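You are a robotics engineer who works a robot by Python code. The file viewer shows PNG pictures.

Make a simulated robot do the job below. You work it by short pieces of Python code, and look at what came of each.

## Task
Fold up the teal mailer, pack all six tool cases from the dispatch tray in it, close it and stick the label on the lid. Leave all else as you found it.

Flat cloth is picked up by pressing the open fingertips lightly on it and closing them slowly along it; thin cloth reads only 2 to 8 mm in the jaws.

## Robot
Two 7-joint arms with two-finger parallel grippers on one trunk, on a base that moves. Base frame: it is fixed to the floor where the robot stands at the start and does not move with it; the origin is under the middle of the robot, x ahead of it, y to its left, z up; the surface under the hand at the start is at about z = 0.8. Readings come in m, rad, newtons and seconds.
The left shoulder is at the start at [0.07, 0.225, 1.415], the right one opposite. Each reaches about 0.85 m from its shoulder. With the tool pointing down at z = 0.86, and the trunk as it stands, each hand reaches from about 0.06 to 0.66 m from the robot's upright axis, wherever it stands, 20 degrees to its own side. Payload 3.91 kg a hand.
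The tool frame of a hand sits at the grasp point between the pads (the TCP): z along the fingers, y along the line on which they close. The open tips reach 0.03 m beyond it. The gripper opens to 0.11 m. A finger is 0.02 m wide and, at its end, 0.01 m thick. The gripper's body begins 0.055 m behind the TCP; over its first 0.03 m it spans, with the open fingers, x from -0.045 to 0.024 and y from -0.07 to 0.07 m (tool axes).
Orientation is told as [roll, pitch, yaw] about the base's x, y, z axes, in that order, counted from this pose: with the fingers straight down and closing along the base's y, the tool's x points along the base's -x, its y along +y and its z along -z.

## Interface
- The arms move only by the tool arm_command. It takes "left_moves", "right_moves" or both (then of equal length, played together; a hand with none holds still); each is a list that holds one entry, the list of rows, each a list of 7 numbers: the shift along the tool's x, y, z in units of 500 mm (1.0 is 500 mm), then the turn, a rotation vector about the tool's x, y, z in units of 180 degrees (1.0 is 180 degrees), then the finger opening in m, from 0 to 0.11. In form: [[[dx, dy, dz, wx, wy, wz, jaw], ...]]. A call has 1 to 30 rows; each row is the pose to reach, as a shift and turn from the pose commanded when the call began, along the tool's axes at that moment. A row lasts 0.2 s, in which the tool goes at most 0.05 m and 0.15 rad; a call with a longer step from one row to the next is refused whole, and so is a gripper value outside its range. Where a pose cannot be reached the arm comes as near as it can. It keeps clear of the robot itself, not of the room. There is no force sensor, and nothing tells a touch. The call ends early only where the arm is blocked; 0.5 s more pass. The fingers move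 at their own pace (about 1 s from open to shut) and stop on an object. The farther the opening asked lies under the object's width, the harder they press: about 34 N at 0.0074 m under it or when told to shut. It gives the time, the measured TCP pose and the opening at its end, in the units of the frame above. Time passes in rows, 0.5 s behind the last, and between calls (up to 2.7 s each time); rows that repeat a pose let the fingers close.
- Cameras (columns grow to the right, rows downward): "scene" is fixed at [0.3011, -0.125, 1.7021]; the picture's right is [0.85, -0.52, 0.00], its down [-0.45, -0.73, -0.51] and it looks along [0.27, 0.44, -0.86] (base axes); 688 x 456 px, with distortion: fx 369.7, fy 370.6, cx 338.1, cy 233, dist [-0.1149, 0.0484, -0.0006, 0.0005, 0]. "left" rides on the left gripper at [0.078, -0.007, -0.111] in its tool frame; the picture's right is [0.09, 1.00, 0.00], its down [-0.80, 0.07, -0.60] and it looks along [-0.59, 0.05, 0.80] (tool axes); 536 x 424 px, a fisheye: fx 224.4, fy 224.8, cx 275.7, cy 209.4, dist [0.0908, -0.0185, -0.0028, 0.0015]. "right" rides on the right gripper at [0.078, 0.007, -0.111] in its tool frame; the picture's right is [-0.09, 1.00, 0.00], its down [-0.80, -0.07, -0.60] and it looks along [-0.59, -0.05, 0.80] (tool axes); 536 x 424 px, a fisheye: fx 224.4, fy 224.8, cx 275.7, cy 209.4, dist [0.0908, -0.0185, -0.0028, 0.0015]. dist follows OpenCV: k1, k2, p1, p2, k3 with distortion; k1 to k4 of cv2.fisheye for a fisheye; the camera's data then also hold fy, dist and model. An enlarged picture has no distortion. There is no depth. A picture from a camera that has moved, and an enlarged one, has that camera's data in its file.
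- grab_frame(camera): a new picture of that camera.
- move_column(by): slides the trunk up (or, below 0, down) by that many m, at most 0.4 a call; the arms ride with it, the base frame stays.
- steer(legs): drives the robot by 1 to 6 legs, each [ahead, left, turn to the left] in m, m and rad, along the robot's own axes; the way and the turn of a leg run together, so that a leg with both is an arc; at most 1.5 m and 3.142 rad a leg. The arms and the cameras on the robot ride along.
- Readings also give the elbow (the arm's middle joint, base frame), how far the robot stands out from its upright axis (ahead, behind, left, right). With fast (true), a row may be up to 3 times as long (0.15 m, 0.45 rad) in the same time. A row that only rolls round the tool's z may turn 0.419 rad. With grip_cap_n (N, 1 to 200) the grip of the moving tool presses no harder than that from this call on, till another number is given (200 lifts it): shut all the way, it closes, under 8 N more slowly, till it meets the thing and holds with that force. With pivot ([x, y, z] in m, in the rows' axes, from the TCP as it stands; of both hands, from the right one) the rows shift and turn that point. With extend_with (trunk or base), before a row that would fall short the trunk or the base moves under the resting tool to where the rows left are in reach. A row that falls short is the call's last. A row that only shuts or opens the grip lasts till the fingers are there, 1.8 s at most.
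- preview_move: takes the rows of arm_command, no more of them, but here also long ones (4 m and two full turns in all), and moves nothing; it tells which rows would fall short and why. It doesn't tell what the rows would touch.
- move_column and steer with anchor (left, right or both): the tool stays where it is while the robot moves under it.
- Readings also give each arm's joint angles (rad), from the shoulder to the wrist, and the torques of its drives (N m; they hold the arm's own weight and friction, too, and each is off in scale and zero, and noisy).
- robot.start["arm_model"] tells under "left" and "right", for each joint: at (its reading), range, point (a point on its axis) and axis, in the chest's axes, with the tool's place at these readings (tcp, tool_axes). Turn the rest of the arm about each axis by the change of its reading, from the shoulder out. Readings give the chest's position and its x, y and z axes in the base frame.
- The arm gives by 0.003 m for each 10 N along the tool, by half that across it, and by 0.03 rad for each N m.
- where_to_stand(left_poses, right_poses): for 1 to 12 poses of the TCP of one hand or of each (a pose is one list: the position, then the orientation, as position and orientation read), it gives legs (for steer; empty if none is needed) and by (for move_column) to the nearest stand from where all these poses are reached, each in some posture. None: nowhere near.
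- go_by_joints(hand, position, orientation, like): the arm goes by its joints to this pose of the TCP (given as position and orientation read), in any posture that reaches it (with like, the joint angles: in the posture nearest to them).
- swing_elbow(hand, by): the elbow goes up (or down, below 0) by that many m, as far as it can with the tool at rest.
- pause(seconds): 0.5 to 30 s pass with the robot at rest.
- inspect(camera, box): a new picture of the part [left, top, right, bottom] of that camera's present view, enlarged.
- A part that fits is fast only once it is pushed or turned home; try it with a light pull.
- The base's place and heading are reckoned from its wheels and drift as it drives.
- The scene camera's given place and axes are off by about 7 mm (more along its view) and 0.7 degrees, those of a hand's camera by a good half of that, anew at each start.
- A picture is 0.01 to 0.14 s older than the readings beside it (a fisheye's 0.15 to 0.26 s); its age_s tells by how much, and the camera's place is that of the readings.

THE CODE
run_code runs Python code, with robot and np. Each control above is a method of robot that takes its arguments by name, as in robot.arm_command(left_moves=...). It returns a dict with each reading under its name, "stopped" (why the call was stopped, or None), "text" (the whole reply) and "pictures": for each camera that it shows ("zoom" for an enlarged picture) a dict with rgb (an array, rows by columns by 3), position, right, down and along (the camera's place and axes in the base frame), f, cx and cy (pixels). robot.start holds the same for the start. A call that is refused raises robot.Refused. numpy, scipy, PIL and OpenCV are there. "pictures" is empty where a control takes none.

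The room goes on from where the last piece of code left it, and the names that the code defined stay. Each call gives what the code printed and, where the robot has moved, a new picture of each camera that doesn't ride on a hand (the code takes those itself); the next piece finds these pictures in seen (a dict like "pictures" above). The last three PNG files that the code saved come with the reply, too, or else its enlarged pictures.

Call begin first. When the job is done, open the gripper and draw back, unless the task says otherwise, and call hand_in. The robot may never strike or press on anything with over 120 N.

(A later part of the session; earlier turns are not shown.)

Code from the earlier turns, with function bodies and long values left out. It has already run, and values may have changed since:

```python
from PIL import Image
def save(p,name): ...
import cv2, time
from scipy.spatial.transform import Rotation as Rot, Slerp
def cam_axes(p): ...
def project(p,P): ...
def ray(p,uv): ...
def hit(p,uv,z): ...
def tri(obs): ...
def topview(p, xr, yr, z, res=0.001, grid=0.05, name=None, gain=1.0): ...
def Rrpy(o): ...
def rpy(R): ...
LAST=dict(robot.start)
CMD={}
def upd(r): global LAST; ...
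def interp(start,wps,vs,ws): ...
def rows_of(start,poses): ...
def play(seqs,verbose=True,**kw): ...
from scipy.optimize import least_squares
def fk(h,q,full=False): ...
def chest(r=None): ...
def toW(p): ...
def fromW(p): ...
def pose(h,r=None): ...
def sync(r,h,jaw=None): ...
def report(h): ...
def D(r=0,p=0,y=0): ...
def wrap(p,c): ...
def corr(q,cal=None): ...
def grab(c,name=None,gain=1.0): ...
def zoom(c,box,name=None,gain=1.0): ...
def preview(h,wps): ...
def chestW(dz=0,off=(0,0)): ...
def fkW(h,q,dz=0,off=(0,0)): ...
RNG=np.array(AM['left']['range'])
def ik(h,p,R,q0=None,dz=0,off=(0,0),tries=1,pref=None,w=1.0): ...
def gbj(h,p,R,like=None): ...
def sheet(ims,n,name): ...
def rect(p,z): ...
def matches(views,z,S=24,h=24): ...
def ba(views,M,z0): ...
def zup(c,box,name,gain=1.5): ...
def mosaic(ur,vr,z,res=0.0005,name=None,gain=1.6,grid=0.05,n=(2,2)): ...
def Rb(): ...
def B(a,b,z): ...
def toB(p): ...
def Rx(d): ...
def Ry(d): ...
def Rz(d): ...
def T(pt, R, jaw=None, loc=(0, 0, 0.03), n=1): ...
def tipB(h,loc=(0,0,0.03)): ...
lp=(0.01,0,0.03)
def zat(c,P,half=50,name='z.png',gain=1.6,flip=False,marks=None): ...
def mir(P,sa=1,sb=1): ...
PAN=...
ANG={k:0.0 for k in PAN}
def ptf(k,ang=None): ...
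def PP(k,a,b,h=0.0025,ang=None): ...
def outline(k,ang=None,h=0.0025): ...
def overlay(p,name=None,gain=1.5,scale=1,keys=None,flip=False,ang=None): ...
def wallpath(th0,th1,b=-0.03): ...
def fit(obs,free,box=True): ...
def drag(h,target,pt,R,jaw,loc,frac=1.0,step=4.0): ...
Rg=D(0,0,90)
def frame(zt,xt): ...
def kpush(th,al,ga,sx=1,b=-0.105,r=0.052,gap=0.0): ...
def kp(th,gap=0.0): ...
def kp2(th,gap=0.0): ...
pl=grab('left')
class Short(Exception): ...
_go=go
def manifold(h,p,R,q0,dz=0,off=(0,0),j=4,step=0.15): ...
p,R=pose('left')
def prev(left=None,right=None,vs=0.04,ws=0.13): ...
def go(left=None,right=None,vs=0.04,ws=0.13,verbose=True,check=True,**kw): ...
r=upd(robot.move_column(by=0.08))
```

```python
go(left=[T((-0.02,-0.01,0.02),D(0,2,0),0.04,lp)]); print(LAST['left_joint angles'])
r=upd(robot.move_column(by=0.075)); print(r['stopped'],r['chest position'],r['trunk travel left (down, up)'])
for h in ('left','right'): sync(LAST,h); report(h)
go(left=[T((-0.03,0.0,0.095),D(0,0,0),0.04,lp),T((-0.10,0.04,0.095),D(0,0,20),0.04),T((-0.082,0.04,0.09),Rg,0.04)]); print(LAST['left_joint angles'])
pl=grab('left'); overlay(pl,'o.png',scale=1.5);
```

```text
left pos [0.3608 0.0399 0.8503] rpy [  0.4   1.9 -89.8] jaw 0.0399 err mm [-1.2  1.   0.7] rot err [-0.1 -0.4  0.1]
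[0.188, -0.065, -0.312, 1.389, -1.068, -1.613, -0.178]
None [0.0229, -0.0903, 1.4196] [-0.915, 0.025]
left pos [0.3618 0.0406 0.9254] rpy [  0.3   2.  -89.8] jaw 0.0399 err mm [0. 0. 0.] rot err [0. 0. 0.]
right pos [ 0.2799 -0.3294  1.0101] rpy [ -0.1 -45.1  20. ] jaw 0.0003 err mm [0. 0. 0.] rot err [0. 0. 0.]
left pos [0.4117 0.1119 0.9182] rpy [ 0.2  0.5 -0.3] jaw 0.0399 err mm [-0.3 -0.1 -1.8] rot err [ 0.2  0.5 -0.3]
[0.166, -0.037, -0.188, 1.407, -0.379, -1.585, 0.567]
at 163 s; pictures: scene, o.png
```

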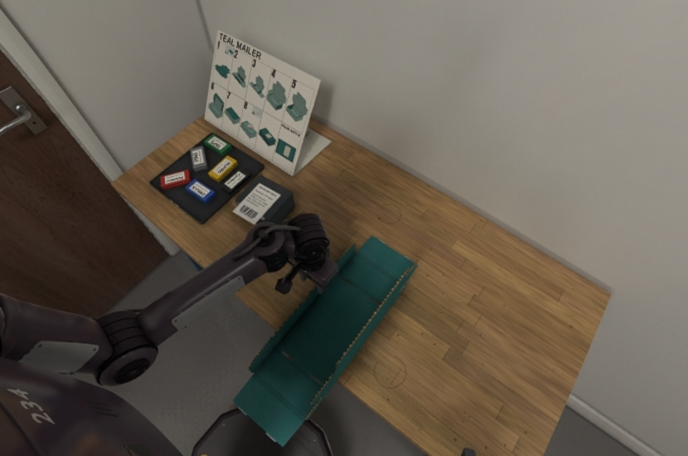

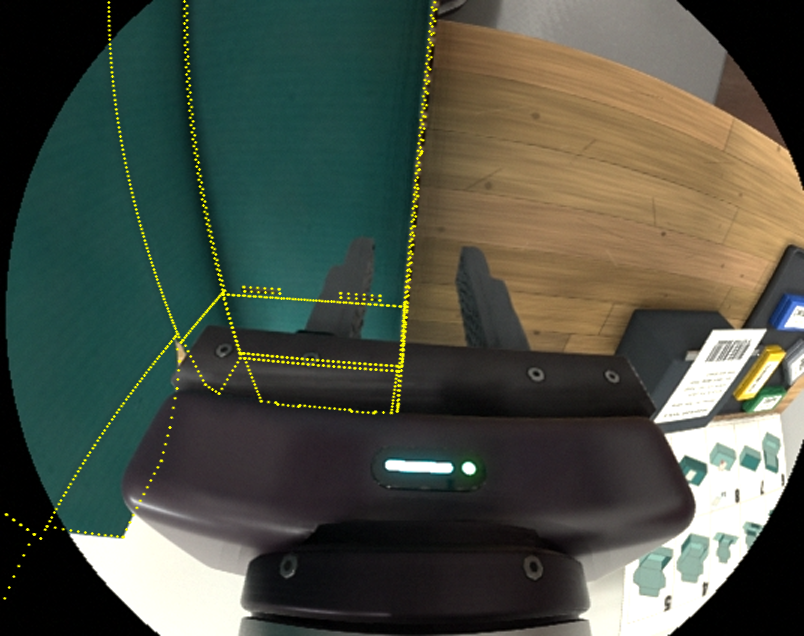

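```python
go(left=[T((-0.082,0.04,0.035),Rg,0.04)],right=[([0.30,-0.40,0.98],D(0,-30,0),0.0)],vs=0.025)
go(left=[T((-0.081,0.04,0.035),Rg,0.012,n=3)],verbose=False)
go(left=[(None,None,0.0,6)],grip_cap_n=20)
drag('left',[0.43,0.01,np.radians(-55)],(-0.081,0.04,0.0355),Rg,0.0,(0,0,0.03),1.0,step=3)
drag('left',[0.415,-0.005,0.0],(-0.081,0.04,0.0355),Rg,0.0,(0,0,0.03),1.0,step=3)
print(LAST['left_joint angles'])
go(left=[(None,None,0.04,4),T((-0.081,0.04,0.09),Rg,0.04)])
go(left=[([0.33,0.22,0.93],D(0,-10,30),0.04)])
Z=zoom('scene',[215,195,495,445]); overlay(Z,'o2.png',scale=1.5);
```

```text
left pos [0.4105 0.1138 0.8637] rpy [ 0.2  0.5 -0.3] jaw 0.0399 err mm [-1.5  1.8 -1.3] rot err [ 0.2  0.5 -0.3]
right pos [ 0.299  -0.4016  0.9827] rpy [ -0.1 -29.9  -0.2] jaw 0.0003 err mm [-1.  -1.6  2.7] rot err [-0.   0.1 -0.2]
left pos [0.4113 0.1114 0.8649] rpy [ 0.1  0.4 -0.2] jaw 0.0023 err mm [-0.7  0.4 -0.1] rot err [ 0.1  0.4 -0.2]
left pos [0.4159 0.0998 0.8637] rpy [ 0.2  0.2 34.5] jaw 0.0023 err mm [-0.4  0.5 -1.8] rot err [ 0.1  0.3 -0.5]
left pos [0.3318 0.0357 0.8652] rpy [ 0.3 -0.1 89.7] jaw 0.0023 err mm [-2.2  0.7 -0.3] rot err [ 0.1  0.3 -0.3]
[0.012, -0.108, -0.534, 1.379, 0.595, -1.422, 1.518]
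left pos [0.3328 0.0355 0.9206] rpy [ 0.3 -0.1 89.8] jaw 0.0398 err mm [-1.2  0.5  0.6] rot err [ 0.1  0.3 -0.2]
left pos [0.3318 0.2189 0.9301] rpy [ 0.2 -9.7 29.7] jaw 0.0398 err mm [ 1.8 -1.1  0.1] rot err [ 0.   0.3 -0.2]
at 180 s; pictures: scene, o2.png
```

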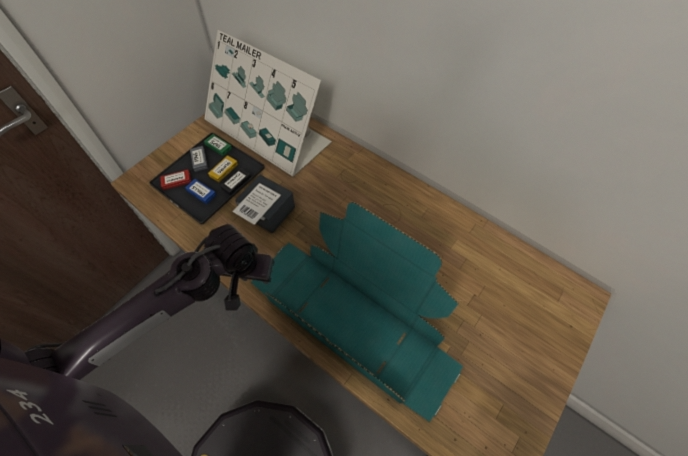

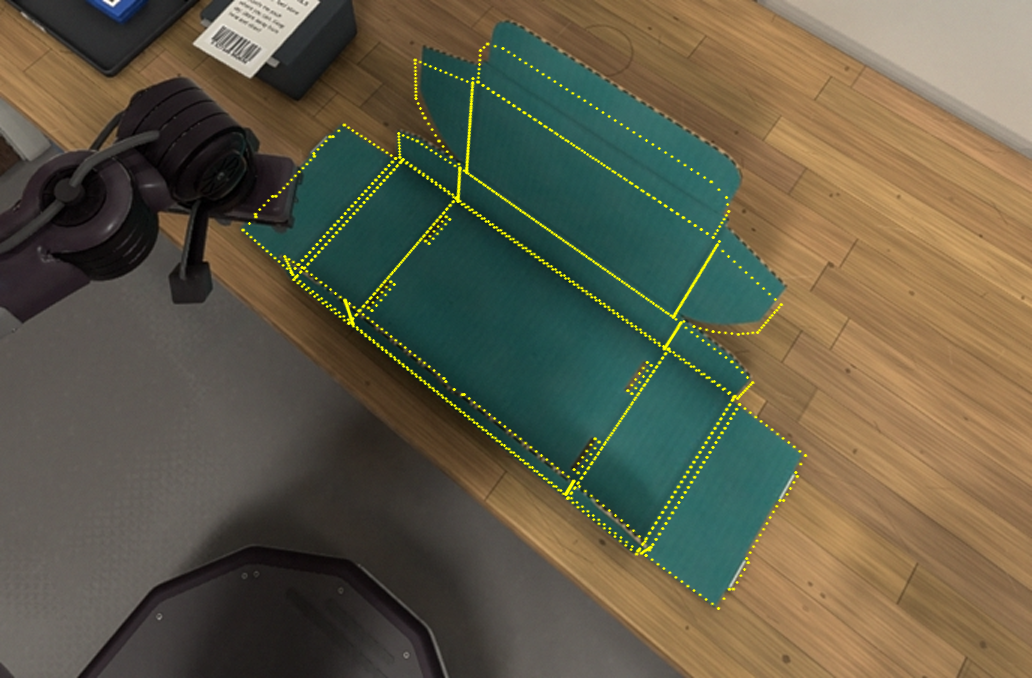

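```python
s=lambda x,y:((x+.5)/1.5-.5,(y+.5)/1.5-.5)
fit([(Z,('base',.0433,-.1195),s(638,378)),(Z,('base',-.0433,-.1195),s(585,455)),(Z,('IR',.076,-.273),s(803,454)),(Z,('IR',-.076,-.273),s(717,607)),(Z,('IL',.076,.273),s(344,126)),
     (Z,('WL',.284,.1765),s(423,47)),(Z,('WR',.284,-.1765),s(786,287)),(Z,('WR',.223,-.1765),s(762,316)),(Z,('eKR',.136,-.2),s(752,375)),(Z,('K',.153,-.1232),s(684,317))],['K','lid'])
overlay(Z,'o2.png',scale=1.5)
import matplotlib
from matplotlib.path import Path
```

```text
BOX 0.4141 -0.0035 0.19 {'K': 80.8, 'lid': 2.4} res [1.2 0.3 0.3 0.2 2.8 1.3 1.7 2.7 1.4 1.9]
Traceback (most recent call last):
  File "code51", line 6, in <module>
    import matplotlib
ModuleNotFoundError: No module named 'matplotlib'
at 180 s; pictures: o2.png
```

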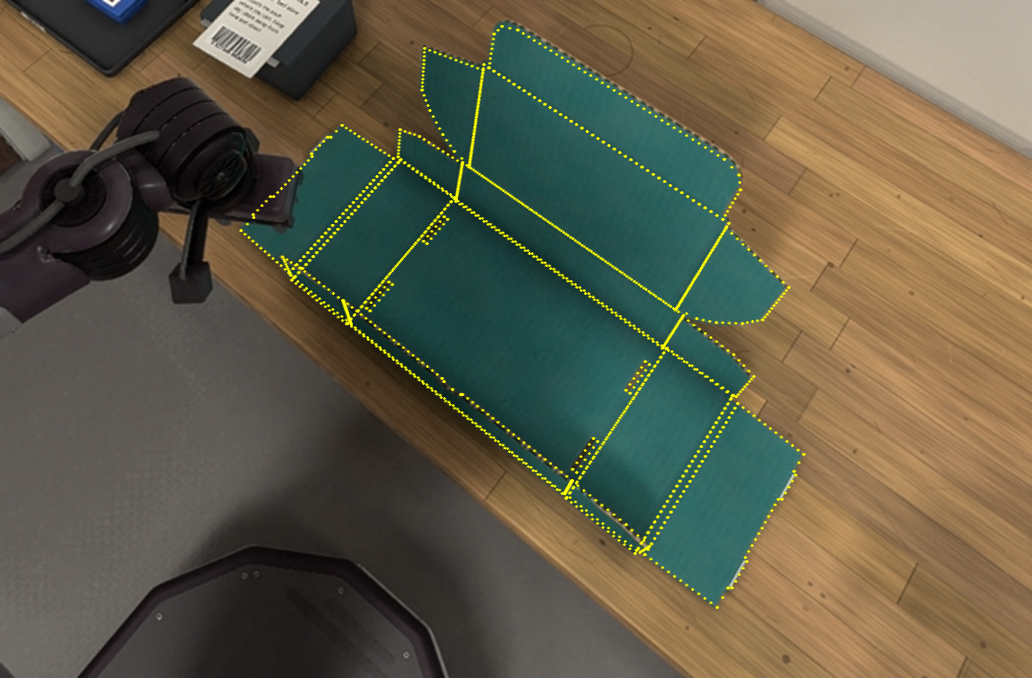

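```python
def boxpts(x,y,z,d=0.006):
    g=[np.linspace(a,b,max(2,int(np.ceil((b-a)/d))+1)) for a,b in (x,y,z)]
    X=np.array(np.meshgrid(*g,indexing='ij')).reshape(3,-1).T
    m=np.zeros(len(X),bool)
    for k,(a,b) in enumerate((x,y,z)): m|=(np.abs(X[:,k]-a)<1e-9)|(np.abs(X[:,k]-b)<1e-9)
    return X[m]
def sph(c,r,n=200):
    i=np.arange(n)+.5; ph=np.arccos(1-2*i/n); th=np.pi*(1+5**.5)*i
    return np.array(c)+r*np.c_[np.cos(th)*np.sin(ph),np.sin(th)*np.sin(ph),np.cos(ph)]
BODY={'rail':boxpts((-.024,.024),(-.07,.07),(-.105,-.055)),'motor':boxpts((-.045,-.02),(-.022,.022),(-.10,-.058)),
      'wrist':np.vstack([sph((0,0,-.125),.042),sph((0,0,-.19),.052,300)]),'cam':np.vstack([boxpts((.066,.105),(-.025,.025),(-.14,-.098)),boxpts((.03,.07),(-.01,.01),(-.14,-.12))])}
def handpts(jaw):
    d=dict(BODY); j=jaw/2
    for s_,n in((1,'f+'),(-1,'f-')):
        P=np.vstack([boxpts((-.01,.01),(j,j+.01),(.005,.03),.004),boxpts((-.01,.01),(j,j+.015),(-.055,.005),.005)]); P[:,1]*=s_; d[n]=P
    return d
def polydist(Q,poly):
    poly=np.array(poly); A=poly; Bb=np.roll(poly,-1,0); E=Bb-A
    v=Q[:,None,:]-A[None]; t=np.clip((v*E).sum(2)/(E*E).sum(1),0,1); d=np.linalg.norm(v-t[...,None]*E,axis=2).min(1)
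    c=((A[:,1]>Q[:,None,1])!=(Bb[:,1]>Q[:,None,1]))&(Q[:,None,0]<E[:,0]*(Q[:,None,1]-A[:,1])/np.where(np.abs(E[:,1])<1e-12,1e-12,E[:,1])+A[:,0])
    return np.where(c.sum(1)%2==1,0,d)
def clear(w,ang=None,jaw=None,lim=0.012,skip=()):
    jaw=w[2] if jaw is None else jaw; out={}
    for part,P in handpts(jaw).items():
        X=toB(w[0]+P@w[1].T)
        if X[:,2].min()<lim and (part,'table') not in skip: out[(part,'table')]=X[:,2].min()
        for k in PAN:
            if (part,k) in skip or (part[0],k) in skip: continue
            R,t=ptf(k,ang); Y=(X-t)@R; m=np.abs(Y[:,2]-.0015)<lim+.002
            if not m.any(): continue
            d=np.hypot(polydist(Y[m,:2],PAN[k][3]),np.maximum(np.abs(Y[m,2]-.0015)-.0015,0)).min()
            if d<lim: out[(part,k)]=d
    return ' '.join('%s/%s:%d'%(a,b,round(v*1000)) for (a,b),v in out.items())
from scipy.spatial import cKDTree
def hh(w1,w2):
    A=w1[0]+np.vstack(list(handpts(w1[2]).values()))@w1[1].T; C=w2[0]+np.vstack(list(handpts(w2[2]).values()))@w2[1].T
    return round(cKDTree(A).query(C)[0].min()*1000)
print(clear(T((0,0.07,0.003),D(0,0,-90),0.08)))
print(ANG)
```

```text
f+/table:3 f+/base:0 f-/table:3 f-/base:0
{'base': 0.0, 'F': 90, 'K': 80.75047771912563, 'lid': 2.4055578715090724, 'tuck': 0.0, 'eFL': 0.0, 'eKL': 0.0, 'SL': 0.0, 'PL': 0.0, 'IL': 0.0, 'WL': 0.0, 'eFR': 0.0, 'eKR': 0.0, 'SR': 0.0, 'PR': 0.0, 'IR': 0.0, 'WR': 0.0}
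at 180 s; pictures: none, as the robot has not moved
```

```python
HAND={1:'left',-1:'right'}
def pinw(s,z,b=0.035,a=0.0,jaw=0.08,n=1,lean=0):   # pin by the hand of side s
    return T((a,s*b,z),D(0,-lean,-90*s),jaw,(0.01 if lean>0 else 0,0,0.03),n)
def ow(s,b,z,g=0.04,tilt=6,a=0.0,n=1):     # outer finger's pad edge at |b|, z
    return T((a,s*b,z),Rx(-s*tilt)@D(),g,(0,s*g/2,0.03),n)
def otip(s,g=None):
    h=HAND[s]; g=LAST[h+'_grip_width'] if g is None else g; t=tipB(h,(0,s*g/2,0.03)); t[1]*=s; return t
print(clear(pinw(1,0.003)),'|',clear(ow(-1,0.28,0)),'|',hh(pinw(1,0.003),ow(-1,0.148,0.01)))
go(left=[T((-0.03,0.10,0.10),D(0,0,-60),0.08),pinw(1,0.09)],right=[ow(-1,0.285,0.09)])
go(left=[pinw(1,0.012),pinw(1,-0.003,n=3)],right=[ow(-1,0.283,0.012),ow(-1,0.281,0.0005,n=3)],vs=0.03)
print(LAST['left_joint angles'],LAST['right_joint angles'],otip(-1))
pr=grab('right'); Z=zat('right',B(0,-0.27,0),45,None)
Image.fromarray(np.hstack([overlay(pr,scale=1.27)[:536],overlay(Z)])).save('o.png')
```

```text
f+/table:3 f+/base:0 f-/table:3 f-/base:0 | f+/table:4 f+/IR:1 f-/table:-1 f-/IR:7 | 57
left pos [0.414  0.0319 0.9175] rpy [ -0.2   0.3 -89.8] jaw 0.0797 err mm [-0.1  0.5 -2.5] rot err [0.3 0.2 0. ]
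right pos [ 0.4136 -0.2749  0.9282] rpy [5.9 0.1 0.2] jaw 0.0402 err mm [-1.4 -3.1  6.3] rot err [-0.1  0.1  0. ]
left pos [0.414  0.0321 0.8333] rpy [  0.1   0.2 -90.3] jaw 0.0797 err mm [0.  0.6 6.3] rot err [ 0.2 -0.1 -0.5]
right pos [ 0.414  -0.2681  0.8348] rpy [5.9 0.1 0.2] jaw 0.0402 err mm [-1.  -0.4  2.4] rot err [-0.1  0.1  0. ]
[0.431, -0.019, -0.557, 0.88, -0.599, -1.199, -0.485] [0.499, 0.503, -0.63, 0.93, -1.091, -0.672, 1.346] [-0.0011  0.2815  0.0029]
at 186 s; pictures: scene, o.png
```

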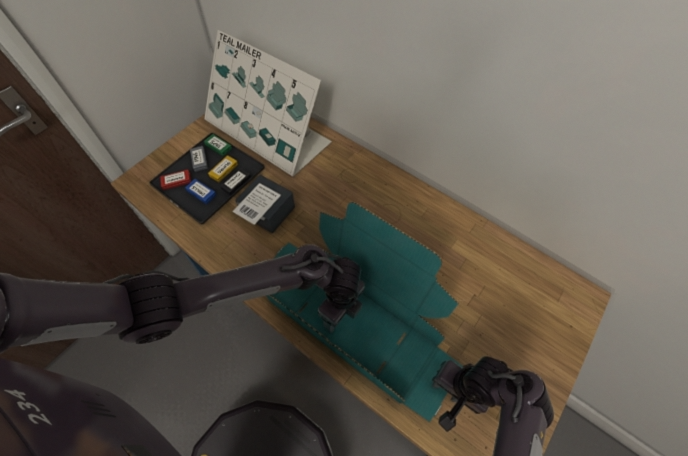

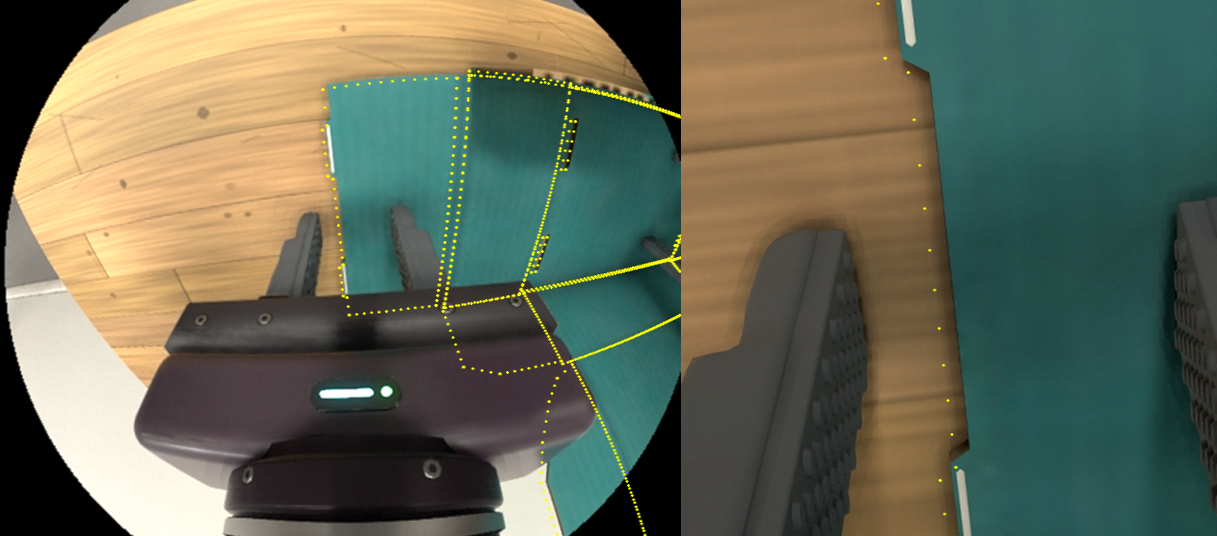

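```python
def trim(h): sync(LAST,h)
trim('right')
ims=[]
for b,zz in ((0.276,0.0005),(0.271,0.0003),(0.268,0.0005),(0.2675,0.004),(0.267,0.009),(0.266,0.015)):
    go(right=[ow(-1,b,zz,n=2)],verbose=False,check=False); t=otip(-1); print(b,zz,t,tipB('left'),LAST['right_grip_width'])
    ims.append(overlay(zat('right',B(0,-t[1]+0.01,t[2]),45,None))[::1,::1])
sheet([cv2.resize(i,(400,400)) for i in ims],3,'seq.png')
```

```text
0.276 0.0005 [-0.0012  0.2776  0.0013] [0.     0.0357 0.0032] 0.0401
0.271 0.0003 [-0.0009  0.2719  0.0011] [0.0001 0.0357 0.0032] 0.0401
0.268 0.0005 [-0.0011  0.2703  0.0022] [0.0001 0.0357 0.0033] 0.0402
0.2675 0.004 [-0.0011  0.2699  0.0047] [0.0001 0.0357 0.0032] 0.0404
0.267 0.009 [-0.0021  0.2694  0.0084] [0.0001 0.0357 0.0032] 0.0404
0.266 0.015 [-0.0011  0.2697  0.0143] [0.0001 0.0357 0.0032] 0.0404
at 190 s; pictures: scene, seq.png
```

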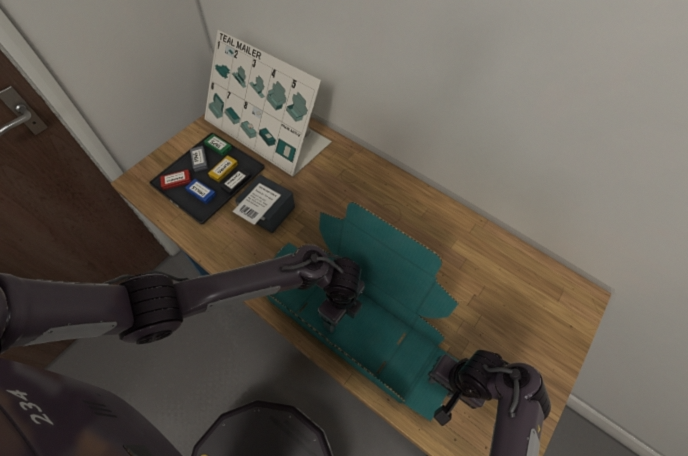

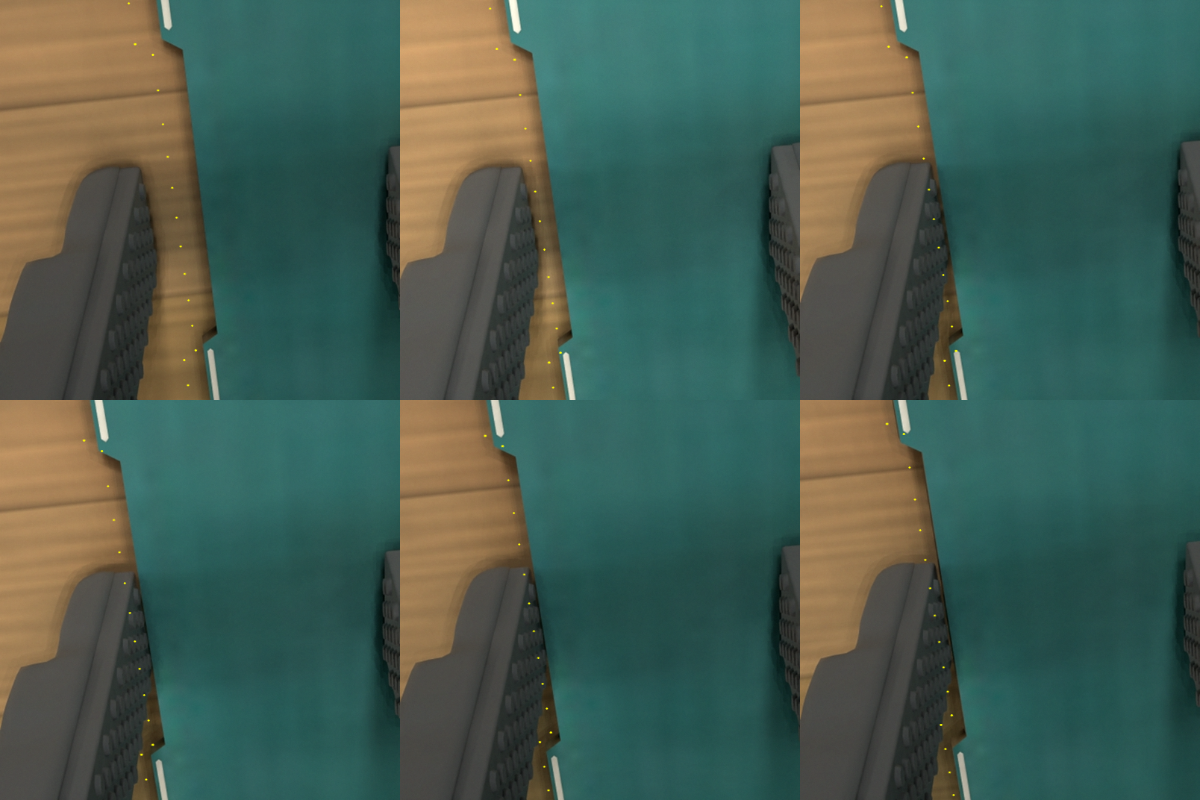

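```python
def Ipt(be,r,off=0.0015):
    # point on the outer face of the inner wall (S flat), fold be, r from second crease
    t=np.radians(be); return np.array([0.1975+0.007*np.cos(t/2)+r*np.cos(t)+off*np.sin(t),0.0015+0.007*np.sin(t/2)+r*np.sin(t)-off*np.cos(t)])
def hairA(s,be):
    b,z=Ipt(be,0.066); it=np.interp(be,[45,75],[0.003,0.0]); t=np.radians(be)
    return ow(s,b-it*np.cos(t),z-it*np.sin(t)-np.interp(be,[45,75],[0,0.009]))
go(right=[hairA(-1,b) for b in np.arange(15,46,3)]); print(otip(-1),tipB('left'))
ANG['PR']=ANG['IR']=22.5; a=overlay(grab('right'),scale=1.3)
go(right=[hairA(-1,b) for b in np.arange(48,76,3)]); print(otip(-1),tipB('left'))
ANG['PR']=ANG['IR']=37.5; b=overlay(grab('right'),scale=1.3)
sheet([a,b],2,'o.png')
```

```text
right pos [ 0.4143 -0.2379  0.8779] rpy [ 6.1 -0.3  0.1] jaw 0.0399 err mm [-0.6 -1.6 -1.7] rot err [ 0.1 -0.3 -0.1]
[-0.0005  0.2511  0.046 ] [0.0002 0.0357 0.0033]
right pos [ 0.4146 -0.2096  0.8922] rpy [ 6.1 -0.3  0.1] jaw 0.0399 err mm [-0.2 -1.3  0.1] rot err [ 0.1 -0.3 -0.1]
[-0.0001  0.2227  0.0603] [0.0002 0.0357 0.0033]
at 196 s; pictures: scene, o.png
```

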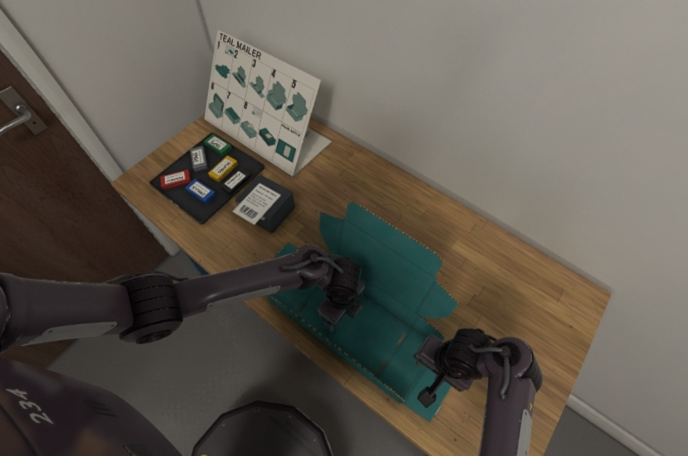

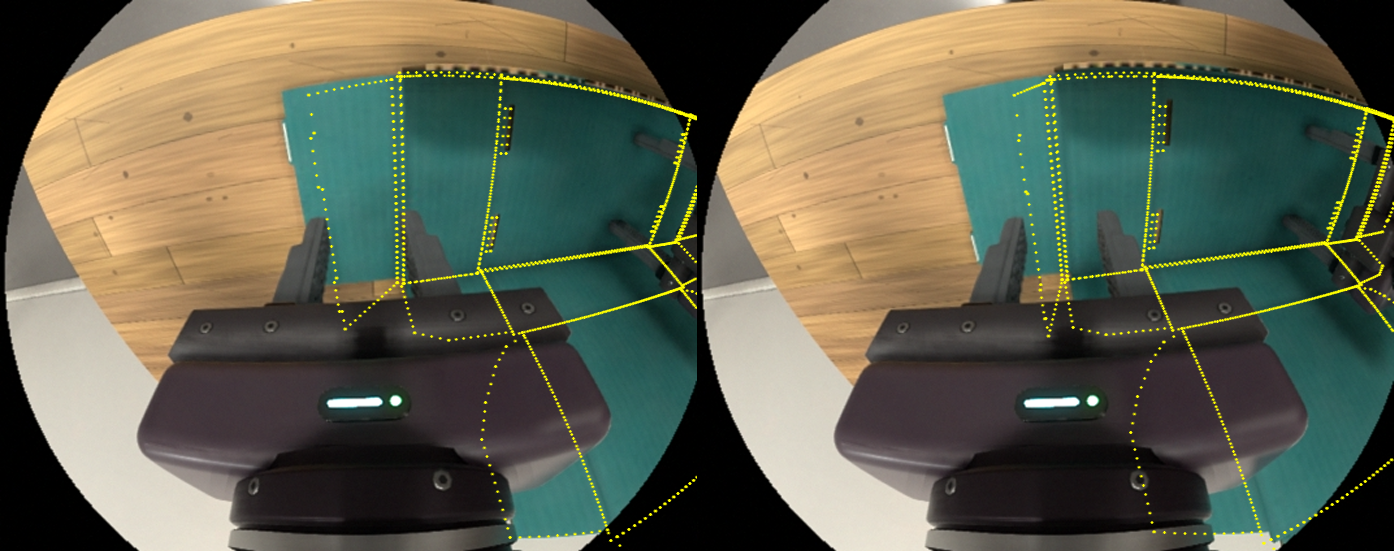

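```python
ANG['PR']=ANG['IR']=0
go(right=[ow(-1,0.28,0.05),ow(-1,0.279,0.008),ow(-1,0.278,-0.002,n=2)]); print(otip(-1))
for b,zz in ((0.271,-0.002),(0.266,-0.0015),(0.2645,0.004),(0.263,0.010)):
    go(right=[ow(-1,b,zz,n=2)],verbose=False,check=False); t=otip(-1); print(b,zz,t,tipB('left'),LAST['right_grip_width'])
def hairA(s,be,it0=0.0065):
    b,z=Ipt(be,0.066); it=np.interp(be,[50,78],[it0,0.0]); t=np.radians(be)
    return ow(s,b-it*np.cos(t),z-it*np.sin(t)-np.interp(be,[50,78],[0,0.010]))
ims=[]
for rng in ((12,16,20),(24,28,32),(36,40,44)):
    go(right=[hairA(-1,b) for b in rng],verbose=False,check=False); t=otip(-1); print(rng[-1],t,Ipt(rng[-1],0.066),LAST['right_grip_width'])
    ANG['PR']=ANG['IR']=rng[-1]/2; ims.append(overlay(grab('right'))[:300,100:500])
sheet(ims,3,'o.png')
```

```text
right pos [ 0.4158 -0.2681  0.8327] rpy [ 5.7 -0.5  0.1] jaw 0.0402 err mm [ 0.8 -3.3  2.8] rot err [-0.3 -0.5 -0.1]
[0.0011 0.2816 0.0008]
0.271 -0.002 [0.0003 0.2813 0.0018] [0.0001 0.0357 0.0033] 0.0413
0.266 -0.0015 [0.0025 0.2725 0.0015] [0.0001 0.0357 0.0033] 0.0411
0.2645 0.004 [0.0004 0.2702 0.0024] [0.0002 0.0357 0.0033] 0.0409
0.263 0.01 [0.0007 0.2693 0.0082] [0.0002 0.0357 0.0032] 0.0411
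20 [-0.0006  0.2598  0.0214] [0.2669 0.0239] 0.04
32 [0.0018 0.2556 0.0332] [0.261  0.0371] 0.04
44 [-0.0006  0.2493  0.0429] [0.2525 0.0489] 0.04
at 203 s; pictures: scene, o.png
```

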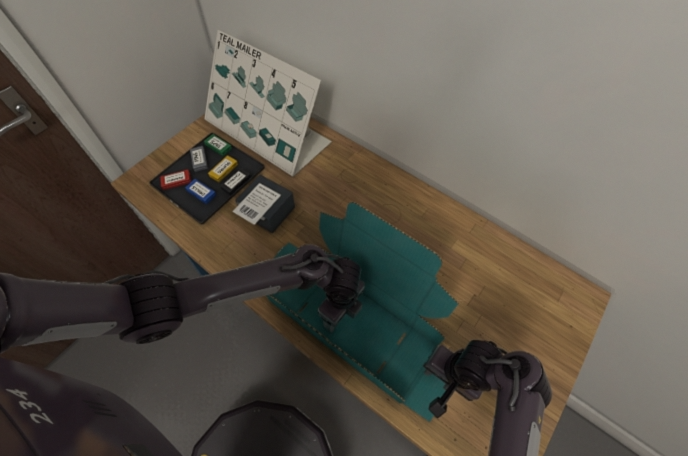

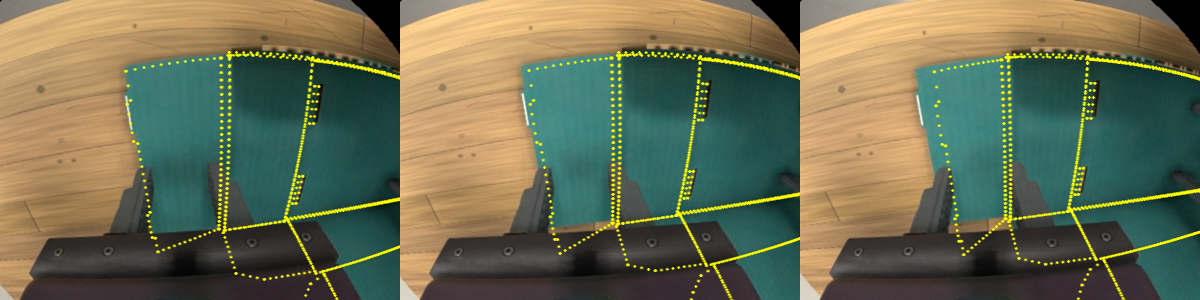

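```python
ANG['PR']=ANG['IR']=0
kw=dict(g=0.108,tilt=1.5)
go(right=[ow(-1,0.28,0.045,**kw),ow(-1,0.279,0.012,n=3,**kw)]); trim('right')
go(right=[ow(-1,0.276,0.003,n=2,**kw),ow(-1,0.274,-0.001,n=2,**kw)]); print(otip(-1),LAST['right_grip_width'])
for b,zz in ((0.269,-0.001),(0.266,-0.001)):
    go(right=[ow(-1,b,zz,n=2,**kw)],verbose=False,check=False); t=otip(-1); print(b,zz,t,LAST['right_grip_width'])
Z=zat('right',B(0,-0.27,0),25,'z1.png',2.0)
```

```text
right pos [ 0.415  -0.2313  0.8443] rpy [ 1.5 -0.2  0.3] jaw 0.1074 err mm [ 0.1 -1.9  0.9] rot err [-0.  -0.2  0.1]
right pos [ 0.4154 -0.2248  0.8316] rpy [ 1.4 -0.3  0.1] jaw 0.1074 err mm [ 0.6 -0.5  1.2] rot err [-0.1 -0.3 -0.1]
[0.0006 0.2742 0.0003] 0.1074
0.269 -0.001 [0.0004 0.2705 0.0006] 0.1079
0.266 -0.001 [0.0004 0.2698 0.0005] 0.1076
at 206 s; pictures: scene, z1.png
```

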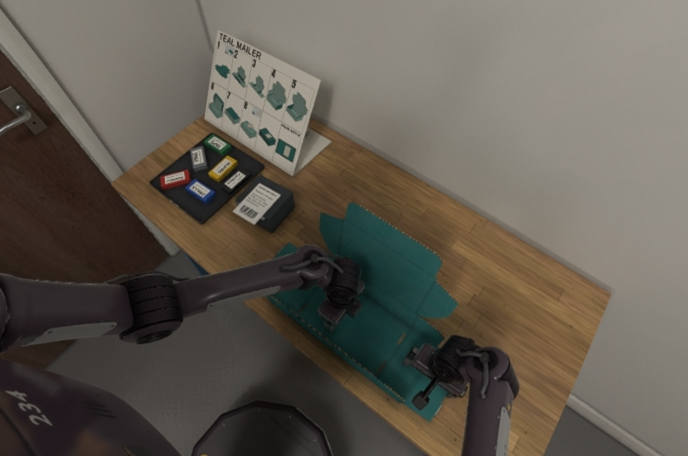

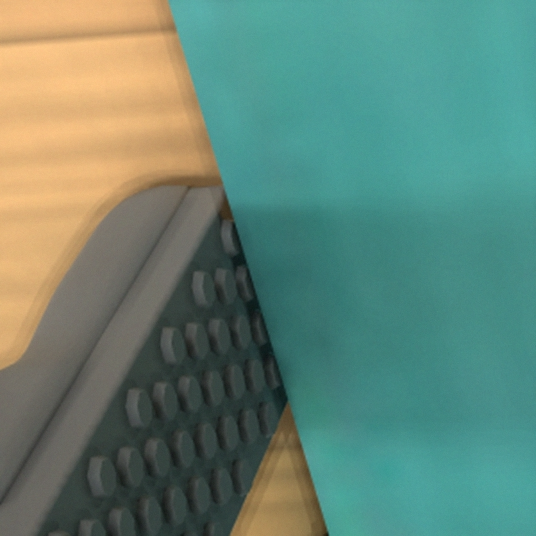

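```python
def hairA(s,be,it0=0.004,r=0.0653):
    b,z=Ipt(be,r); it=np.interp(be,[50,78],[it0,0.0]); t=np.radians(be)
    return ow(s,b-it*np.cos(t),z-it*np.sin(t)-np.interp(be,[50,78],[0,0.010]),**kw)
ims=[]
for rng in ((2,5,9,13,17),(21,25,29,33),(37,41,45,49)):
    go(right=[hairA(-1,b) for b in rng],verbose=False,check=False); t=otip(-1); print(rng[-1],t,Ipt(rng[-1],0.0653),LAST['right_grip_width'])
    ANG['PR']=ANG['IR']=rng[-1]/2; ims.append(overlay(grab('right'))[:300,60:500])
sheet(ims,3,'o.png')
```

```text
17 [0.0009 0.2676 0.0184] [0.2673 0.0202] 0.1088
33 [0.0003 0.2614 0.0331] [0.2598 0.0378] 0.1088
49 [0.0003 0.2489 0.0489] [0.2478 0.0527] 0.1085
at 210 s; pictures: scene, o.png
```

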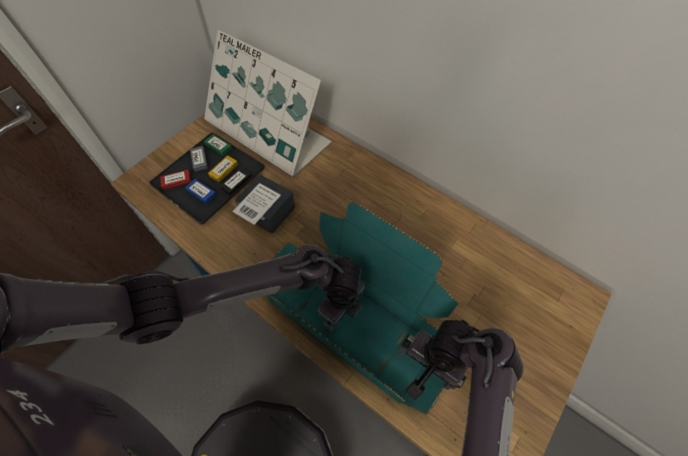

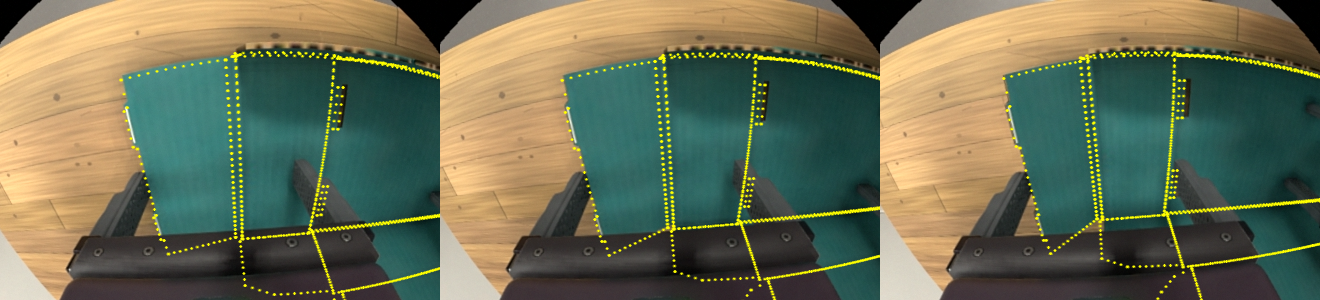

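```python
def hairB(s,be,g,r=0.053):
    b,z=Ipt(be,r); return ow(s,b,z,g=g,tilt=1.5)
ims=[]
go(right=[hairA(-1,b) for b in np.arange(53,79,4)],verbose=False); print(otip(-1),LAST['right_grip_width'])
ANG['PR']=ANG['IR']=38; ims.append(overlay(grab('right'))[:300,60:500])
go(right=[hairB(-1,b,g) for b,g in zip((82,86,90,94,98,102),(0.10,0.09,0.08,0.07,0.06,0.05))],verbose=False); print(otip(-1),LAST['right_grip_width'])
ANG['PR']=ANG['IR']=51; ims.append(overlay(grab('right'))[:300,60:500])
go(right=[hairB(-1,b,0.05) for b in np.arange(106,127,5)],verbose=False); print(otip(-1),LAST['right_grip_width'],tipB('left'))
ANG['PR']=ANG['IR']=63; ims.append(overlay(grab('right'))[:300,60:500])
sheet(ims,3,'o.png')
```

```text
[0.0005 0.2198 0.0586] 0.1081
[-0.0008  0.1937  0.0585] 0.0504
[0.0001 0.1703 0.0509] 0.0504 [0.0003 0.0358 0.0033]
at 214 s; pictures: scene, o.png
```

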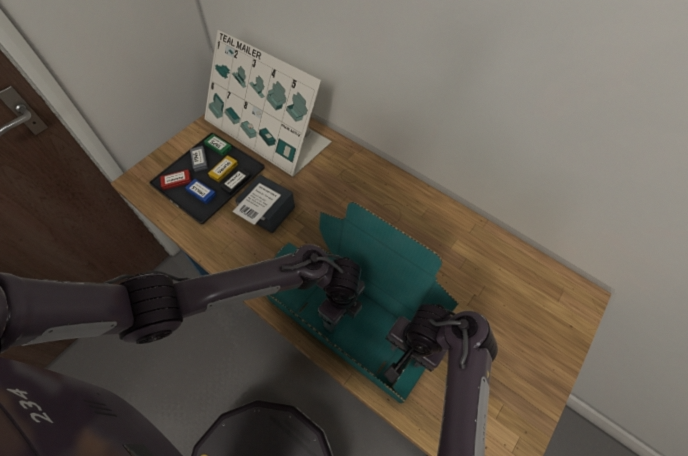

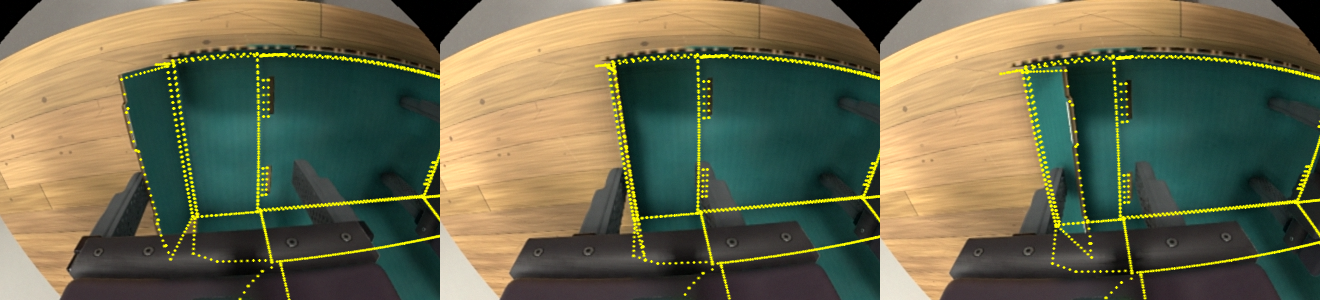

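```python
ims=[]
go(right=[hairB(-1,b,0.05) for b in list(np.arange(131,182,5))+[183,183]],verbose=False); print(otip(-1),Ipt(183,0.053),LAST['right_grip_width'],tipB('left'))
ANG['PR']=ANG['IR']=91; ims.append(overlay(grab('right'))[:300,60:500])
go(right=[hairB(-1,b,0.05) for b in np.arange(175,99,-8)]+[ow(-1,0.215,0.065,g=0.05,tilt=1.5),ow(-1,0.215,0.10,g=0.05,tilt=1.5)],verbose=False)
robot.pause(seconds=1)
ANG['PR']=ANG['IR']=54; pr=grab('right'); ims.append(overlay(pr)[:300,60:500])
sheet(ims,2,'o.png')
Z=zat('right',B(-0.03,-0.19,0.03),70,None); overlay(Z,'z1.png',gain=1.8);
```

```text
[0.0007 0.1433 0.0079] [0.1443 0.0072] 0.0506 [0.0003 0.0358 0.0033]
at 221 s; pictures: scene, o.png, z1.png
```

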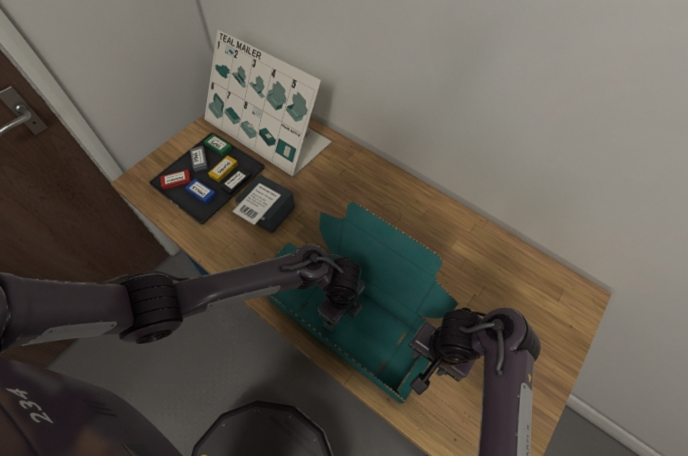

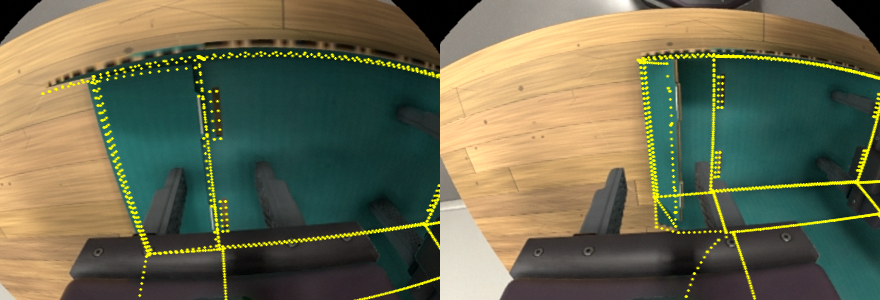

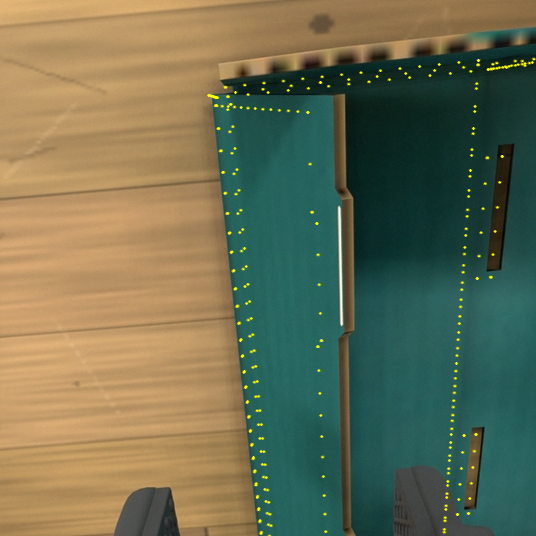

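```python
def nw(s,b,z,g=0.04,tilt=0,a=0.0,n=1):     # inner finger's pad edge at |b|, z
    return T((a,s*b,z),Rx(-s*tilt)@D(),g,(0,-s*g/2,0.03),n)
def ntip(s):
    h=HAND[s]; t=tipB(h,(0,-s*LAST[h+'_grip_width']/2,0.03)); t[1]*=s; return t
go(right=[nw(-1,0.16,0.10,0.05),nw(-1,0.16,0.05,0.05),nw(-1,0.20,0.052,0.05,n=4),nw(-1,0.225,0.048,0.05,n=3),nw(-1,0.245,0.038,0.05,n=3)],vs=0.02); print(ntip(-1))
ANG['PR']=ANG['IR']=26; a=overlay(grab('right'))
go(right=[nw(-1,0.225,0.048,0.05,n=3),nw(-1,0.185,0.052,0.05,n=4),nw(-1,0.185,0.10,0.05)],vs=0.02); robot.pause(seconds=0.5)
ANG['PR']=ANG['IR']=42; pr=grab('right'); b=overlay(pr)
sheet([a,b],2,'o.png')
Z=zat('right',B(-0.03,-0.19,0.03),70,None); overlay(Z,'z1.png',gain=1.8);
```

```text
right pos [ 0.4137 -0.2713  0.8662] rpy [0.3 0.1 0. ] jaw 0.0504 err mm [-1.3  2.2 -1.8] rot err [ 0.3  0.1 -0.2]
[-0.0013  0.2424  0.0364]
right pos [ 0.4148 -0.2124  0.9299] rpy [ 0.2 -0.1 -0.1] jaw 0.0504 err mm [-0.   1.2 -0.1] rot err [ 0.2 -0.1 -0.2]
at 227 s; pictures: scene, o.png, z1.png
```

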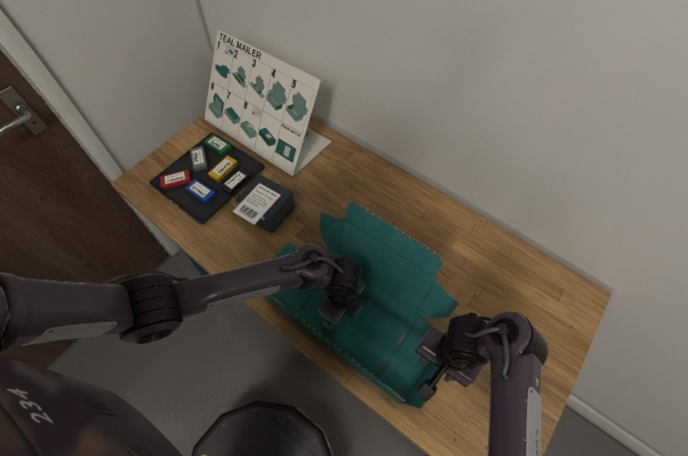

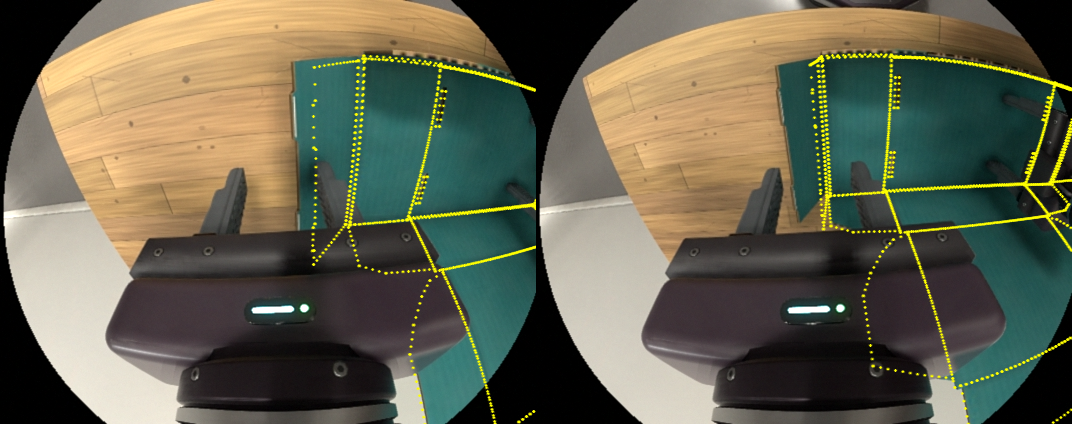

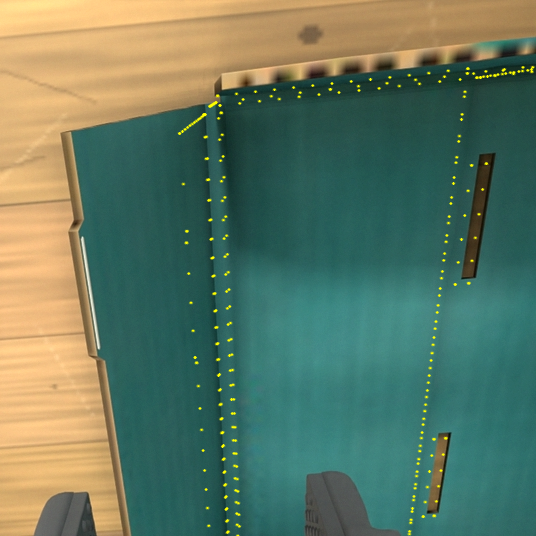

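```python
ANG['PR']=ANG['IR']=33; ANG['F']=87; ANG['K']=82; ANG['lid']=1
def touch(k,ang,ab,R,jaw,loc,parts=('f+','f-'),gap=0.0,horiz=True):
    # tool-local point loc put at flat point ab of panel k, then shifted off the outer face until the fingers just touch
    Q,t=ptf(k,ang); n=-Q[:,2]; c=Q@np.array([ab[0],ab[1],0])+t
    w=T(c,R,jaw,loc); P=np.vstack([handpts(jaw)[x] for x in parts])
    d=n.copy()
    if horiz: d[2]=0; d/=np.linalg.norm(d)
    sh=0
    for it in range(3):
        X=toB(w[0]+P@w[1].T)+sh*d; Y=(X-t)@Q; m=polydist(Y[:,:2],PAN[k][3])<0.002
        if m.any(): sh+=(Y[m,2].max()+gap)/(d@n)
    return T(c+sh*d,R,jaw,loc)
def A_(**k): a=dict(ANG); a.update(k); return a
SN={1:'L',-1:'R'}
def earK(s,phi,gap=0.0,jaw=0.06,lean=20):
    k='eK'+SN[s]; R=Ry(-lean)@D(0,0,-90*s); far=s   # far finger is on tool y = s
    r=np.interp(phi,[0,40,90],[0.066,0.060,0.052])
    return touch(k,A_(**{k:phi}),(0.082+0.036,s*(0.1232+r)),R,jaw,(0,far*jaw/2,0.03),parts=('f+' if far>0 else 'f-',),gap=gap)
def earF(s,phi,gap=0.0):
    k='eF'+SN[s]
    return touch(k,A_(**{k:phi}),(-0.082-0.02,s*(0.1232+0.052)),D(),0.0,(0,0,0.03),gap=gap)
wp=(*CMD['left'],)
for phi in (0,20,45,70,90,110,133):
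    w=earK(-1,phi); print('K',phi,toB(w[0]+w[1]@[0,-0.03,0.03]),clear(w,A_(eKR=phi)),hh(w,wp))
w=earK(-1,0,0.008); print(clear((w[0]+[0,0,0.03],w[1],w[2])),'|',clear((w[0]+[0,0,0.06],w[1],w[2])),'|',clear((w[0]+[0,-0.04,0.04],w[1],w[2])))
for phi in (0,20,45,70,90,110,133):
    w=earF(-1,phi); print('F',phi,toB(w[0]+w[1]@[0,0,0.03]),clear(w,A_(eKR=90,eFR=phi)),hh(w,wp))
```

```text
K 0 [ 0.1025 -0.1892  0.0367] rail/WR:0 f+/SR:10 f+/PR:7 f+/IR:5 f-/eKR:1 121
K 20 [ 0.0826 -0.1886  0.0397] rail/WR:7 f+/PR:10 f+/IR:7 f-/eKR:2 122
K 45 [ 0.0573 -0.1769  0.0426] f-/eKR:0 115
K 70 [ 0.0406 -0.1559  0.0441] f-/eKR:0 99
K 90 [ 0.0355 -0.1345  0.0441] f-/eKR:0 79
K 110 [ 0.034  -0.1183  0.0438] f-/eKR:0 63
K 133 [ 0.0394 -0.0985  0.0423] f-/eKR:0 44
rail/WR:0 f-/WR:3 | rail/WR:0 f-/WR:3 | f+/IR:0
F 0 [-0.0967 -0.1752  0.0212] f+/eFR:0 f-/eFR:0 108
F 20 [-0.0822 -0.1782  0.0221] f+/eFR:0 f-/eFR:5 105
F 45 [-0.0609 -0.1745  0.0231] f+/eFR:0 f-/eFR:11 96
F 70 [-0.0409 -0.1593  0.0238] f+/eFR:0 79
F 90 [-0.0311 -0.1394  0.0239] f+/eFR:0 59
F 110 [-0.028  -0.1226  0.0238] f+/eFR:0 43
F 133 [-0.0327 -0.101   0.0233] f+/eFR:0 f-/eFR:10 21
at 227 s; pictures: none, as the robot has not moved
```

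```python
def earK(s,phi,gap=0.0,jaw=0.07,lean=20):
    k='eK'+SN[s]; R=Rx(-s*np.interp(phi,[0,60],[9,0]))@Ry(-lean)@D(0,0,-90*s); far=s
    r=np.interp(phi,[0,40,90],[0.064,0.060,0.052])
    return touch(k,A_(**{k:phi}),(0.082+0.038,s*(0.1232+r)),R,jaw,(0,far*jaw/2,0.03),parts=('f+' if far>0 else 'f-',),gap=gap)
def earF(s,phi,gap=0.0):
    k='eF'+SN[s]
    return touch(k,A_(**{k:phi}),(-0.082-0.02,s*(0.1232+0.052)),D(0,0,-90*s),0.0,(0,0,0.03),gap=gap)
def sh_(w,d,n=1,jaw=None): return (w[0]+Rb()@np.array(d,float),w[1],w[2] if jaw is None else jaw,n)
for phi in (0,20,45,90,133):
    w=earK(-1,phi); print('K',phi,clear(w,A_(eKR=phi)),hh(w,wp))
w=earK(-1,0,0.008)
app=[sh_(w,(-0.02,-0.03,0.085)),sh_(w,(0,-0.03,0.075)),sh_(w,(0,-0.005,0.05)),w]
for x in app: print(clear(x))
print(prev(right=app+[earK(-1,p) for p in range(0,134,7)]))
go(right=app[:1]); go(right=app[1:],vs=0.02); print(LAST['right_joint angles'])
a=overlay(grab('right'),scale=1.2); Z=zat('scene',B(0.06,-0.17,0.05),50,None); b=overlay(Z)
Image.fromarray(np.hstack([a[:b.shape[0]],b])).save('o.png')
```

```text
K 0 rail/WR:3 f+/table:10 f+/SR:7 f+/PR:8 f+/IR:10 f-/eKR:0 143
K 20 f+/SR:10 f+/PR:10 f+/IR:10 f-/eKR:1 139
K 45 f-/eKR:1 123
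K 90 f-/eKR:0 79
K 133 f-/eKR:0 44


rail/WR:6
rail/WR:3 f+/table:10 f+/SR:7 f+/PR:8 f+/IR:10 f-/eKR:8
(True, 'every row is in reach', 37)
right pos [ 0.4619 -0.2223  0.9393] rpy [-20.   -8.9  90.1] jaw 0.0707 err mm [ 1.5  0.8 -0.4] rot err [-0.1  0.  -0.1]
right pos [ 0.4803 -0.1919  0.854 ] rpy [-19.9  -9.   89.8] jaw 0.0707 err mm [-0.   1.2 -0.7] rot err [-0.   0.1 -0.3]
[0.702, 0.588, -1.23, 1.127, -0.623, -0.429, 0.101]
at 231 s; pictures: scene, o.png
```

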